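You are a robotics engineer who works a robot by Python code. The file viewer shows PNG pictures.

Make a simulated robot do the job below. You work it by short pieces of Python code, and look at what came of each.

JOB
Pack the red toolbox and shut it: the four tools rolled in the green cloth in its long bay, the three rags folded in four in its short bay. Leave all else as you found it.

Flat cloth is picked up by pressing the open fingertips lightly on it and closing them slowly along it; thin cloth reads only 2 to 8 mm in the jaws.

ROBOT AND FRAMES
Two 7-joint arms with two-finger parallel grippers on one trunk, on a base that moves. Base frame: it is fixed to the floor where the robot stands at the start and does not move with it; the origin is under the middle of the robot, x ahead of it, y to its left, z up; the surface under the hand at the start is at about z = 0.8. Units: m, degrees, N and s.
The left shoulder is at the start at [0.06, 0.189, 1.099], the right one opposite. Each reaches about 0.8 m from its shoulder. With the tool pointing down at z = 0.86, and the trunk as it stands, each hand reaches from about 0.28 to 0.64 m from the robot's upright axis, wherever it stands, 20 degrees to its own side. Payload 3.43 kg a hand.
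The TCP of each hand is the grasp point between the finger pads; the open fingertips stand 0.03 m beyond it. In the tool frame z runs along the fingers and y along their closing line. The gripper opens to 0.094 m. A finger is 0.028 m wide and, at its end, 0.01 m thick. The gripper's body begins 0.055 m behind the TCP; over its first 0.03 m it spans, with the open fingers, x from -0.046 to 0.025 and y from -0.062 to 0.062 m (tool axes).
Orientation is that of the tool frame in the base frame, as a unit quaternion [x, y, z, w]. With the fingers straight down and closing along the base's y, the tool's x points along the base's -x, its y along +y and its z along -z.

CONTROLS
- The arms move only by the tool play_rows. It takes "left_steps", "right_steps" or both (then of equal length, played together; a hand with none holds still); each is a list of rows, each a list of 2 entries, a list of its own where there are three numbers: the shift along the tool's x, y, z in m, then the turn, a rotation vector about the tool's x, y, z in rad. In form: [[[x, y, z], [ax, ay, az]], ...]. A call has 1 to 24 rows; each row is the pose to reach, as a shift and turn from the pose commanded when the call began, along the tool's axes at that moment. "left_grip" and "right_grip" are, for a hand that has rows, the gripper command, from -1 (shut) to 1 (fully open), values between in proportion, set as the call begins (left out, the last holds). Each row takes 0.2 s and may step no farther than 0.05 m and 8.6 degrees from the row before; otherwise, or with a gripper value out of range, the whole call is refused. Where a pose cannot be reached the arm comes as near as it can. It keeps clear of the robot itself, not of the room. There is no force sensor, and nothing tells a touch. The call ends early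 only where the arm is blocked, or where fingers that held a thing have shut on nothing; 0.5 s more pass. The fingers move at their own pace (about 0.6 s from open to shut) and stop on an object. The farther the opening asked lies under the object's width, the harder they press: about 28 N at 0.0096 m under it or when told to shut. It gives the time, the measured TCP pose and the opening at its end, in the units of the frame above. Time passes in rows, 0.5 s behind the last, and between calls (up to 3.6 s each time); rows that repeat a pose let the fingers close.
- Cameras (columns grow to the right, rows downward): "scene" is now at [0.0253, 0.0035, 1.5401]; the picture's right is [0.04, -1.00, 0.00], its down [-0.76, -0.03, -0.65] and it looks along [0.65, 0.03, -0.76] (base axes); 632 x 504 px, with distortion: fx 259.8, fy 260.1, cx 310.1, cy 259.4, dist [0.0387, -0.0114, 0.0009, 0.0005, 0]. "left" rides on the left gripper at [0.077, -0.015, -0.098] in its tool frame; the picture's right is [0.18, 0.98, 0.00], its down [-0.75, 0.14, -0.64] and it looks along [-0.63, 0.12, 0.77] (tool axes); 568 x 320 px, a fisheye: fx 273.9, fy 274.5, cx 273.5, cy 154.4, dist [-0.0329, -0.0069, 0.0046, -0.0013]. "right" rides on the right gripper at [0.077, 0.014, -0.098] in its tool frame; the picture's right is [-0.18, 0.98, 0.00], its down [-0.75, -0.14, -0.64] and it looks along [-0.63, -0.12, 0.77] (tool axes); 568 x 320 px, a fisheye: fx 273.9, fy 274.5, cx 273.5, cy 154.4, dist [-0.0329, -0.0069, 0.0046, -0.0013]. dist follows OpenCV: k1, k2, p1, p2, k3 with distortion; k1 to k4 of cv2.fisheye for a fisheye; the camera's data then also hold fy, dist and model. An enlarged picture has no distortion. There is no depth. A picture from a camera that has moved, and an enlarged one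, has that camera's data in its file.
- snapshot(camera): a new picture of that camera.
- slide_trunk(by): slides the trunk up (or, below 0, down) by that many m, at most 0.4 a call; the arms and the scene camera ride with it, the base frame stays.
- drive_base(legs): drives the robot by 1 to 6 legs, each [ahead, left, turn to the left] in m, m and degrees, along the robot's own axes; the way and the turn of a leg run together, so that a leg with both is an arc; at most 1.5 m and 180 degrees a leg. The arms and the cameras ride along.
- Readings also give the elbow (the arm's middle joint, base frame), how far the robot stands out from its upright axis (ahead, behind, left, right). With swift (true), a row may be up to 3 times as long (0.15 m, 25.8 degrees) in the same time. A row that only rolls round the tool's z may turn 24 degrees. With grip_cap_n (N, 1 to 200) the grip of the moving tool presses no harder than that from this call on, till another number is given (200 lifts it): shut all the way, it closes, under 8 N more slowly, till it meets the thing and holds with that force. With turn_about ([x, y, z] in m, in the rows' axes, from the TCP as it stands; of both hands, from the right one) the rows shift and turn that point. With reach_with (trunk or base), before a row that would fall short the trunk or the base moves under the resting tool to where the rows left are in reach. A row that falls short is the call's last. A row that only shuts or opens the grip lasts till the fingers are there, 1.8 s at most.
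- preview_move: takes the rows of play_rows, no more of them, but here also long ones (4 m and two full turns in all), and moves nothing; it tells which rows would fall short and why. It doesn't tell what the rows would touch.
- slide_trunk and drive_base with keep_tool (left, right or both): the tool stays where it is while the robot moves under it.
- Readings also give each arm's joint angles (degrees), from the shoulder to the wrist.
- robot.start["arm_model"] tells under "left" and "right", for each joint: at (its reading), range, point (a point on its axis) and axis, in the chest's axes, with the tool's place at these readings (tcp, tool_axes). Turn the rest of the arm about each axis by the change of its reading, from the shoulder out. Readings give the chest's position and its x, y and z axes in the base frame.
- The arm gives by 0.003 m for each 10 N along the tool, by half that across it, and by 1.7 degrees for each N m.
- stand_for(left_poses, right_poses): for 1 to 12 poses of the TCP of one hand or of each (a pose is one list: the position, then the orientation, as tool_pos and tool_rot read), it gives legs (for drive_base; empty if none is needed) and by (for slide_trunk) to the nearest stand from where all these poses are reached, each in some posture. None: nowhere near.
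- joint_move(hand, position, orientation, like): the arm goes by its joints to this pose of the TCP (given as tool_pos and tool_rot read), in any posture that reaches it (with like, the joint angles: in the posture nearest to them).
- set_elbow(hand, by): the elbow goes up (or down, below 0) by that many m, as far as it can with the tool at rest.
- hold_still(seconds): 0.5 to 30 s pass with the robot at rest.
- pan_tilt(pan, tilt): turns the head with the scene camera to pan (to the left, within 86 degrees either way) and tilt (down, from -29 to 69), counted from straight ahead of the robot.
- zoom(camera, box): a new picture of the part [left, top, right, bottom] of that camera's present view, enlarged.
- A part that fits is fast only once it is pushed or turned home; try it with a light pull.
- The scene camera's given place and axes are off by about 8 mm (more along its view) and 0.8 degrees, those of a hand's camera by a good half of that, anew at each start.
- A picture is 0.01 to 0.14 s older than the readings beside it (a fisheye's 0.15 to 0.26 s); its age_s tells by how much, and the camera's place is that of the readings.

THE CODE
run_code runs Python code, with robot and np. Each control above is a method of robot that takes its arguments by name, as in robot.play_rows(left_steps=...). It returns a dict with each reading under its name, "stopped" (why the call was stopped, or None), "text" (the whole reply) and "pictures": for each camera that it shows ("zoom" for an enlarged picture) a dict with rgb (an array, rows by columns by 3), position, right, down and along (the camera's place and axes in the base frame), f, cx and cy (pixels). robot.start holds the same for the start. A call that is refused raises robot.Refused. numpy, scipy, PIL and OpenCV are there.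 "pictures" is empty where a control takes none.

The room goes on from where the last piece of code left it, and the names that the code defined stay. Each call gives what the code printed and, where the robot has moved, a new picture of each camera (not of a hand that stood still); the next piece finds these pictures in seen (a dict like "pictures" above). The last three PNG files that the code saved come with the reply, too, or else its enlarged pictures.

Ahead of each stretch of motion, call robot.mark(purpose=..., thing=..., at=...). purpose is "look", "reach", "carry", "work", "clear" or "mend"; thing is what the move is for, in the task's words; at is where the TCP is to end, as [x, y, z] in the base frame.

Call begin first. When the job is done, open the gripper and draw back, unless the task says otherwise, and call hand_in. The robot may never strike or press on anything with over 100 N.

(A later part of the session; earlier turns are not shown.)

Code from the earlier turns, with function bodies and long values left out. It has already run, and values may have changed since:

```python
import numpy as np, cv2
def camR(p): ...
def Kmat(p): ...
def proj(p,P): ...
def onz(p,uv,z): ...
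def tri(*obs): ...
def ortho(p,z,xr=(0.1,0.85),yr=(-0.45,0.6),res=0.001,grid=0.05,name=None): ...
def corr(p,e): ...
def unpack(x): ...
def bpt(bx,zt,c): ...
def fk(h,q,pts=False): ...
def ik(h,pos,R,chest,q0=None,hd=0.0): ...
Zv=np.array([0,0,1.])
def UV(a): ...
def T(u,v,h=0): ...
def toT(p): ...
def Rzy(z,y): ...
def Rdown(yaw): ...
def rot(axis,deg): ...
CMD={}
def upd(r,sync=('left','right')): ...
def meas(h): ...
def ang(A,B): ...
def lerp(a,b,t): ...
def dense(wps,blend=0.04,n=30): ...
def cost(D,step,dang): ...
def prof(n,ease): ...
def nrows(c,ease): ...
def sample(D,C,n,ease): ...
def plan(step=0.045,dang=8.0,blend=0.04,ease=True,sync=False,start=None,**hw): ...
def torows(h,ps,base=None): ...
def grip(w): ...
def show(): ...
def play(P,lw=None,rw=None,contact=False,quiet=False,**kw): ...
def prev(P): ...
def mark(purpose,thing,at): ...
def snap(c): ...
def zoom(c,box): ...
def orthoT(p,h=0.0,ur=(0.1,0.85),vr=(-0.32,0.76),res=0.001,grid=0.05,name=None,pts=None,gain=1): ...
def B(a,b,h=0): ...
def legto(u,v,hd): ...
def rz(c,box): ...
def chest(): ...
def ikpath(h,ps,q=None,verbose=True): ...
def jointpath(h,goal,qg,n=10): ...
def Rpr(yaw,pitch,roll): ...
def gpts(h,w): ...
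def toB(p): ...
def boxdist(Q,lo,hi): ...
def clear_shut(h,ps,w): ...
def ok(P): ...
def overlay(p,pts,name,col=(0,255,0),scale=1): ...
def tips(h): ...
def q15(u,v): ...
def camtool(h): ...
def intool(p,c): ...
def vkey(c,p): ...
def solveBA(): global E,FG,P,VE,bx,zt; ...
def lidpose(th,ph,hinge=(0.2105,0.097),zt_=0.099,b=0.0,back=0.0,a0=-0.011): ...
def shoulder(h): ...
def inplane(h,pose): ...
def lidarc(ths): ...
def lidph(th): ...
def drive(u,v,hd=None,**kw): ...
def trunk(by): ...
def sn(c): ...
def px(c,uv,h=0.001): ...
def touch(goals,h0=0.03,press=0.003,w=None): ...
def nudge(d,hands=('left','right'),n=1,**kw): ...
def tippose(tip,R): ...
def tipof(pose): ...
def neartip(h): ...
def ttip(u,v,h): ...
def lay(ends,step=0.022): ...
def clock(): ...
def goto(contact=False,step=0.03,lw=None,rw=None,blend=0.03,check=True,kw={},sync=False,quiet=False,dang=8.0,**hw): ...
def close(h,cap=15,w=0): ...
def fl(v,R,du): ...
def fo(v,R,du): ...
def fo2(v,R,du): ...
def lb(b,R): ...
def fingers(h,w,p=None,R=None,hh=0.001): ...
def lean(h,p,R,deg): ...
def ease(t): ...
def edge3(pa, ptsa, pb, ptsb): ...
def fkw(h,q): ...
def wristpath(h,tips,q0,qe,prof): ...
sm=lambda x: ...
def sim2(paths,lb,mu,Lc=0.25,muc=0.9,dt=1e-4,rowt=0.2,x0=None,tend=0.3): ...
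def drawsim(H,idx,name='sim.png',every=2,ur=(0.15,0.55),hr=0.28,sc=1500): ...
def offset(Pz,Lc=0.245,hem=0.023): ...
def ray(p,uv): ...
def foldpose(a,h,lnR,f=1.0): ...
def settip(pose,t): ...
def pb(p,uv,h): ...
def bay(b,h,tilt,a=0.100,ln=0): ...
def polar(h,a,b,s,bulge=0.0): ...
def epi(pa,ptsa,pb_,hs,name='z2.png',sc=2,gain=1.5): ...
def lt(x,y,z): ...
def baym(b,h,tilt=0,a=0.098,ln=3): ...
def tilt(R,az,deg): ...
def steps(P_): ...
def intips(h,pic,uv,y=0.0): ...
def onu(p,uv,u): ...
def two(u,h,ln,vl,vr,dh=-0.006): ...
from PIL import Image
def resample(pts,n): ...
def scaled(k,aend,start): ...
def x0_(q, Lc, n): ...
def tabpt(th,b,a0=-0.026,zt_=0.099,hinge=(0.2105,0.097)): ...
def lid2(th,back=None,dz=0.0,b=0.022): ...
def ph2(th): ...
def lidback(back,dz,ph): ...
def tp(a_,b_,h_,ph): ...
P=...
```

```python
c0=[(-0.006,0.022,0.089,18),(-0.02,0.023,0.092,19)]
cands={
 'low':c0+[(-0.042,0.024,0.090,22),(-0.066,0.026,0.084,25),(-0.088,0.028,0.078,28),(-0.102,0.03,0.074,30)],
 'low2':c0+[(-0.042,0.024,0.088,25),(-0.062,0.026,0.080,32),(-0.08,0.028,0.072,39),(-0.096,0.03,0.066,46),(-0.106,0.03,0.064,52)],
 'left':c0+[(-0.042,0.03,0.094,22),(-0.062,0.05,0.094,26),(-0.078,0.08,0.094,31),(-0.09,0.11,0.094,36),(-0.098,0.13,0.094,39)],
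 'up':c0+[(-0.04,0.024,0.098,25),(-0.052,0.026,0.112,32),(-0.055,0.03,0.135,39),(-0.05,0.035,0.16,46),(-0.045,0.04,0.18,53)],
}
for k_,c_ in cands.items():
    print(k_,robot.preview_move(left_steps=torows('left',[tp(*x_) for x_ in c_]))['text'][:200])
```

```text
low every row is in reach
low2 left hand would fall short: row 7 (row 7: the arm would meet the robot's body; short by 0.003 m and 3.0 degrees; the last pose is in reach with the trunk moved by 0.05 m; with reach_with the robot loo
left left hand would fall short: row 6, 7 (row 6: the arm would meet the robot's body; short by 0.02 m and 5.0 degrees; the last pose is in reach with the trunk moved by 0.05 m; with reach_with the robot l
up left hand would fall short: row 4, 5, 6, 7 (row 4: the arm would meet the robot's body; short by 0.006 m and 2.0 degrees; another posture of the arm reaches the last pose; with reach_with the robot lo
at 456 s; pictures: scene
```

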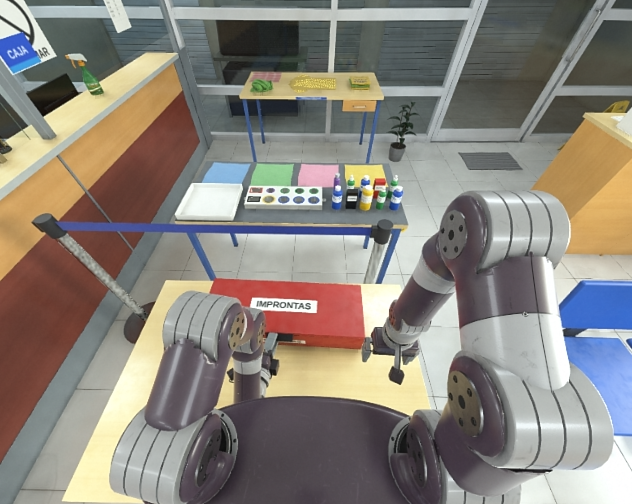

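```python
P={'left':[tp(*x_) for x_ in cands['low']]}
steps(P)
if ok(P):
    mark('clear','red toolbox lid',P['left'][-1][0])
    r=play(P,lw=0.094)
    pl=zoom('left',[170,0,400,200]); Image.fromarray(pl['rgb']).resize((900,900)).save('l.png')
    z=zoom('scene',[185,265,385,385]); Image.fromarray(z['rgb']).resize((1106,882)).save('z.png')
    a=zoom('right',[280,50,520,150]); Image.fromarray(a['rgb']).resize((1000,1000)).save('a.png')
```

```text
left 6 max turn 3.1 max step 0.024
err {'left': ([-0.0006, 0.0001, 0.0014], np.float64(0.29))}
left T [0.4191 0.2346 0.0904] w 0.0941 q [-12.0, 66.5, 79.7, 79.5, 1.5, -105.7, -84.1]
right T [ 0.429  -0.0997  0.2606] w 0.0938 q [-1.2, 10.8, 36.1, 129.6, -3.0, 3.4, 5.9]
t 457.7 base T [0.1468 0.0879] -13.5 chest z 1.3012 stopped None
at 458 s; pictures: scene, left, l.png, z.png, a.png
```

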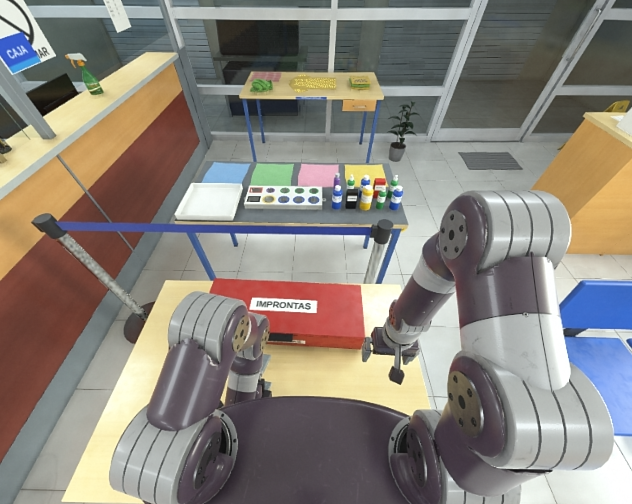

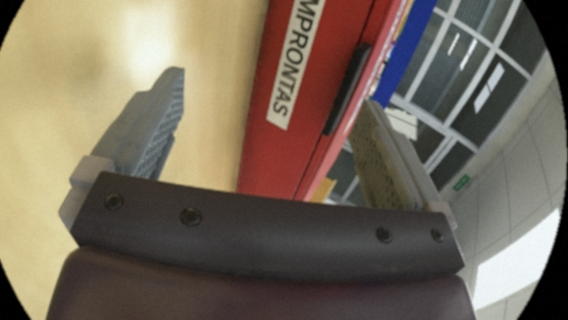

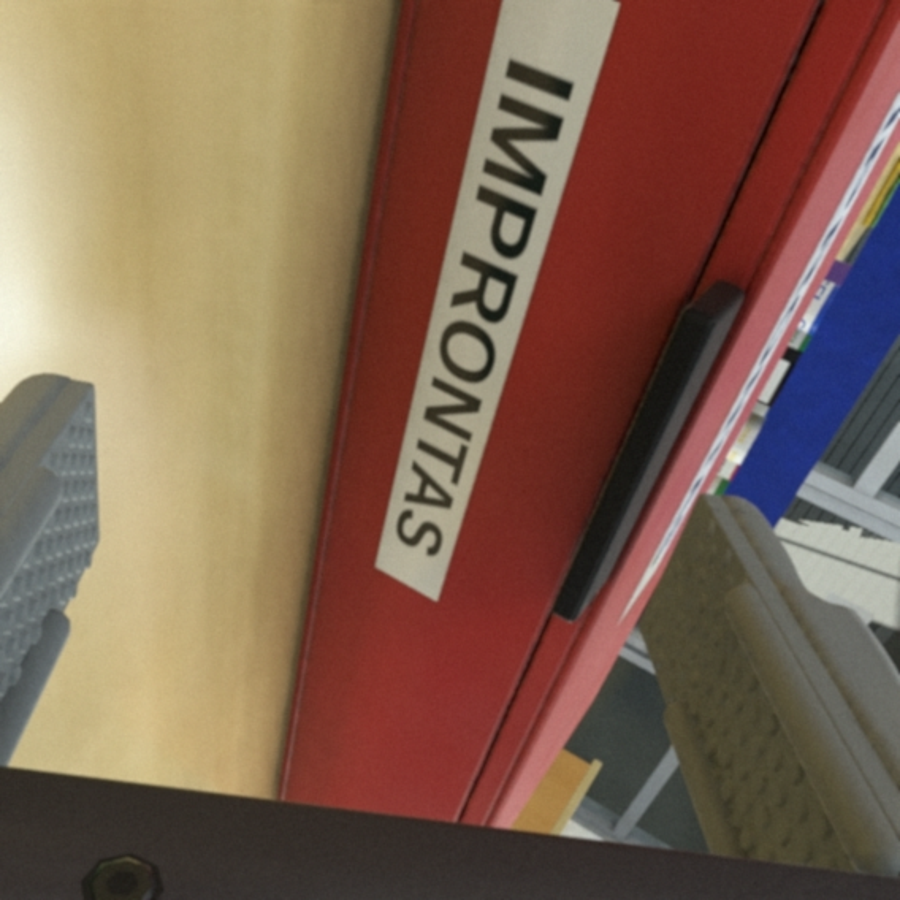

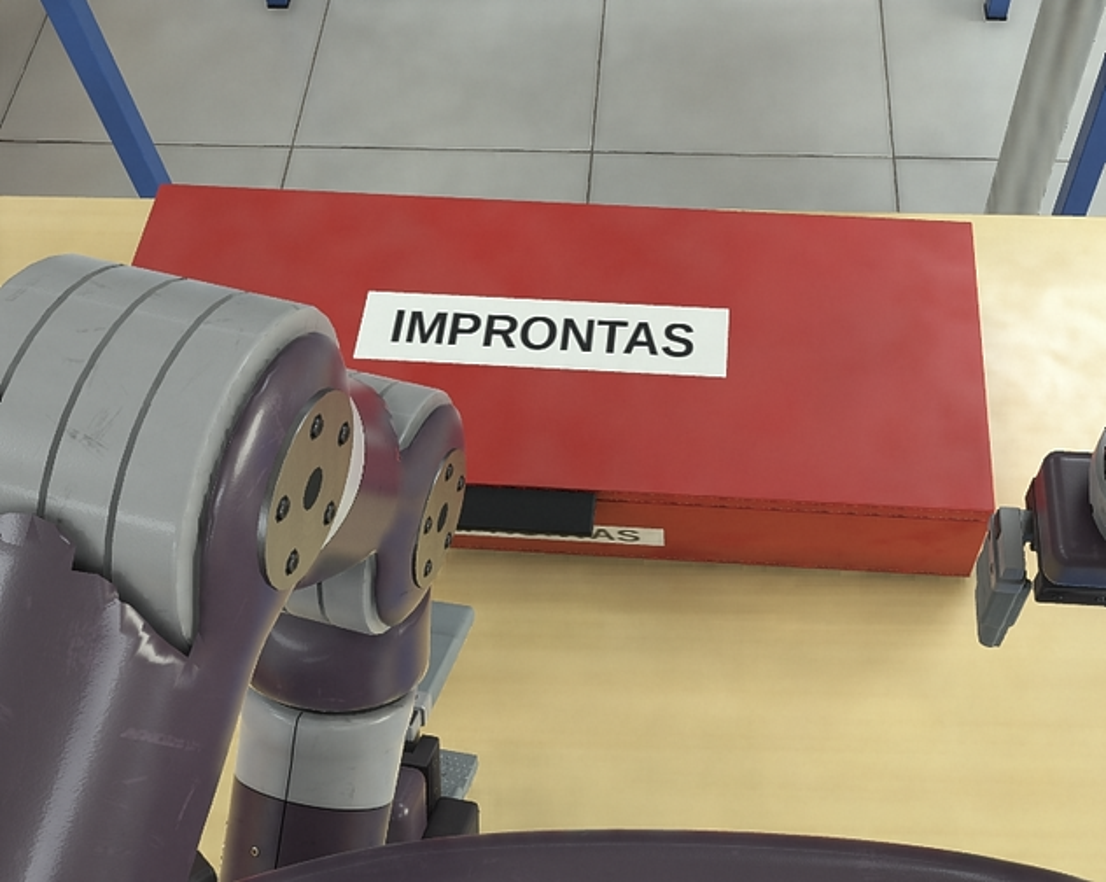

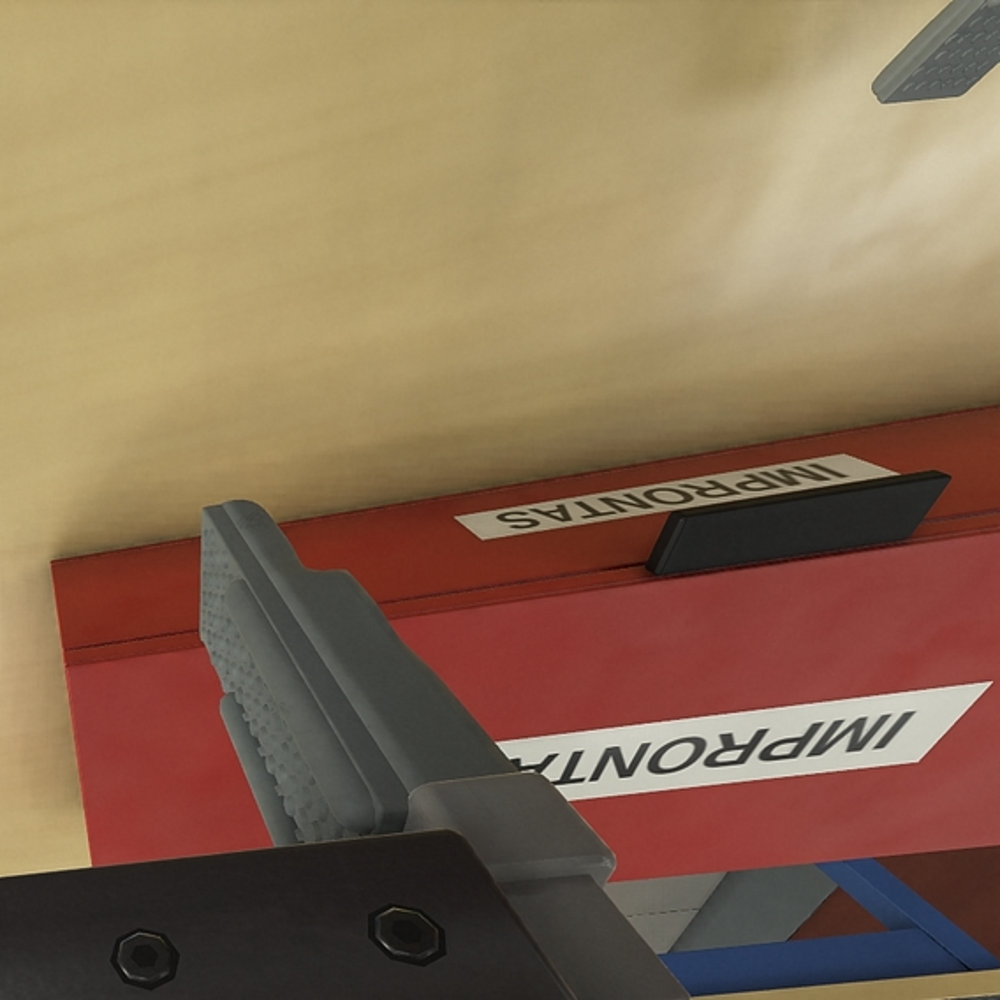

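```python
s0=robot.start['pictures']['scene']; s=snap('scene')
im=np.hstack([s0['rgb'],s['rgb']]); Image.fromarray(im).resize((1896,756)).save('cmp.png')
import cv2
out=[]
for p_ in (s0,s):
    I=cv2.resize(np.ascontiguousarray(p_['rgb']),None,fx=3,fy=3,interpolation=cv2.INTER_CUBIC)
    cs=[proj(p_,B(a_,b_,0.107)) for a_,b_ in [(0,-0.2845),(0,0.2845),(0.209,0.2845),(0.209,-0.2845)]]
    for c in cs: cv2.circle(I,(int(c[0]*3+1),int(c[1]*3+1)),4,(0,255,0),1)
    m=np.mean(cs,0)*3; out.append(I[int(m[1])-200:int(m[1])+200,int(m[0])-400:int(m[0])+400])
Image.fromarray(np.vstack(out)).save('cmp2.png')
```

```text
at 458 s; pictures: cmp.png, cmp2.png
```

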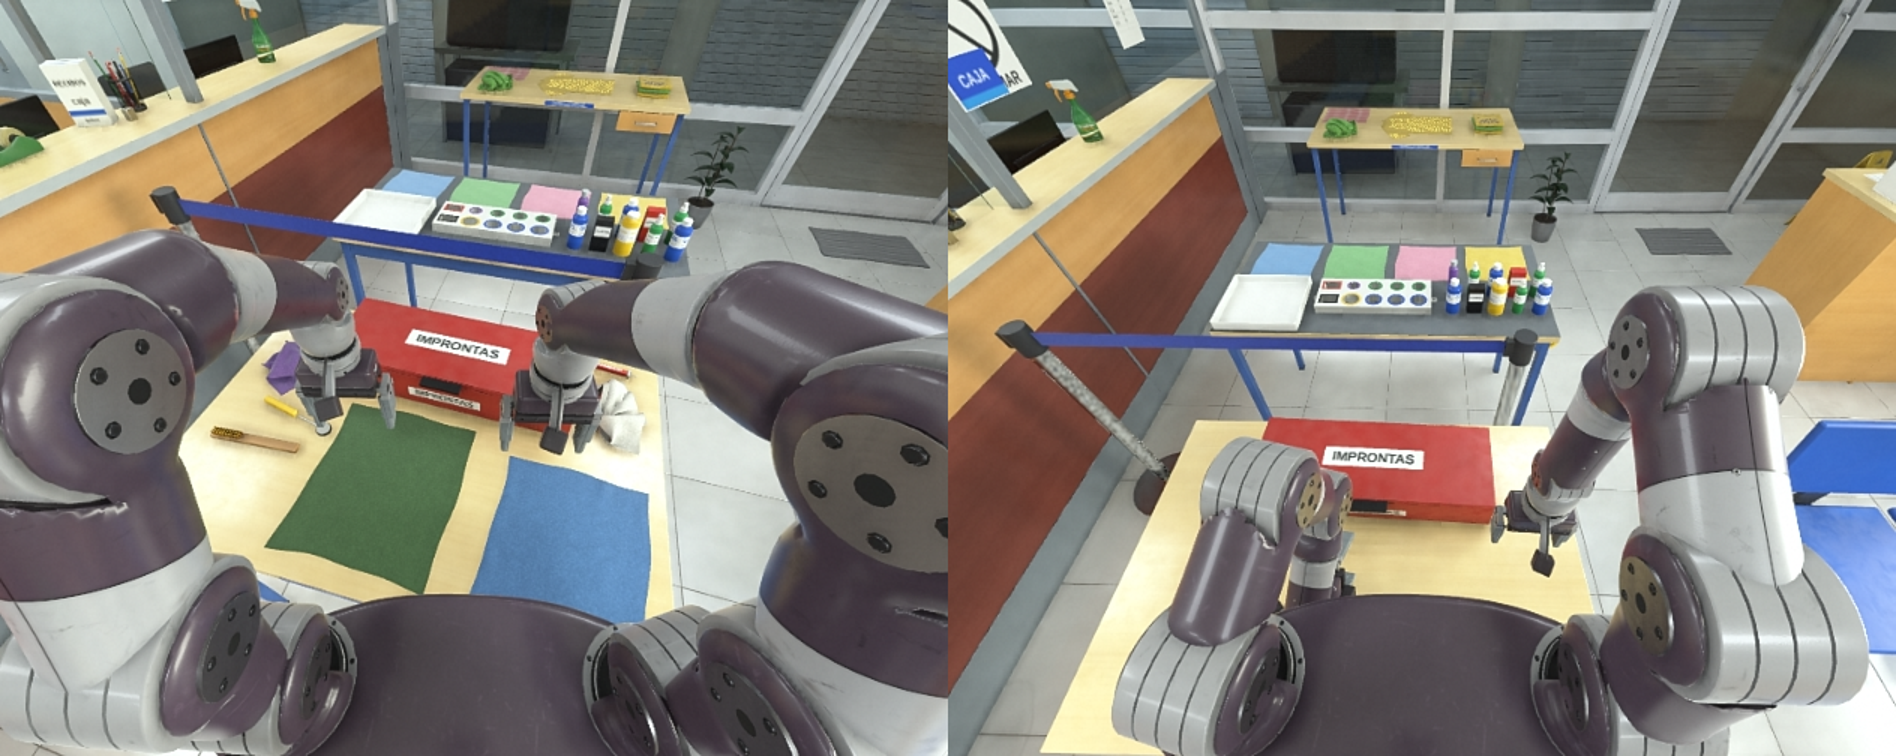

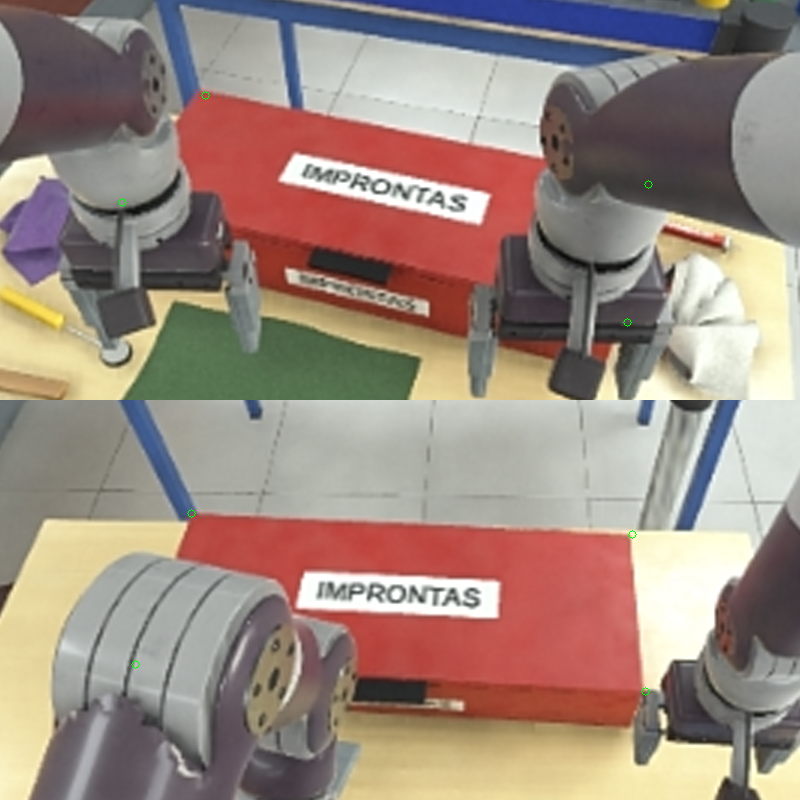

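Request:
hand_in()

```text
Handed in.
```

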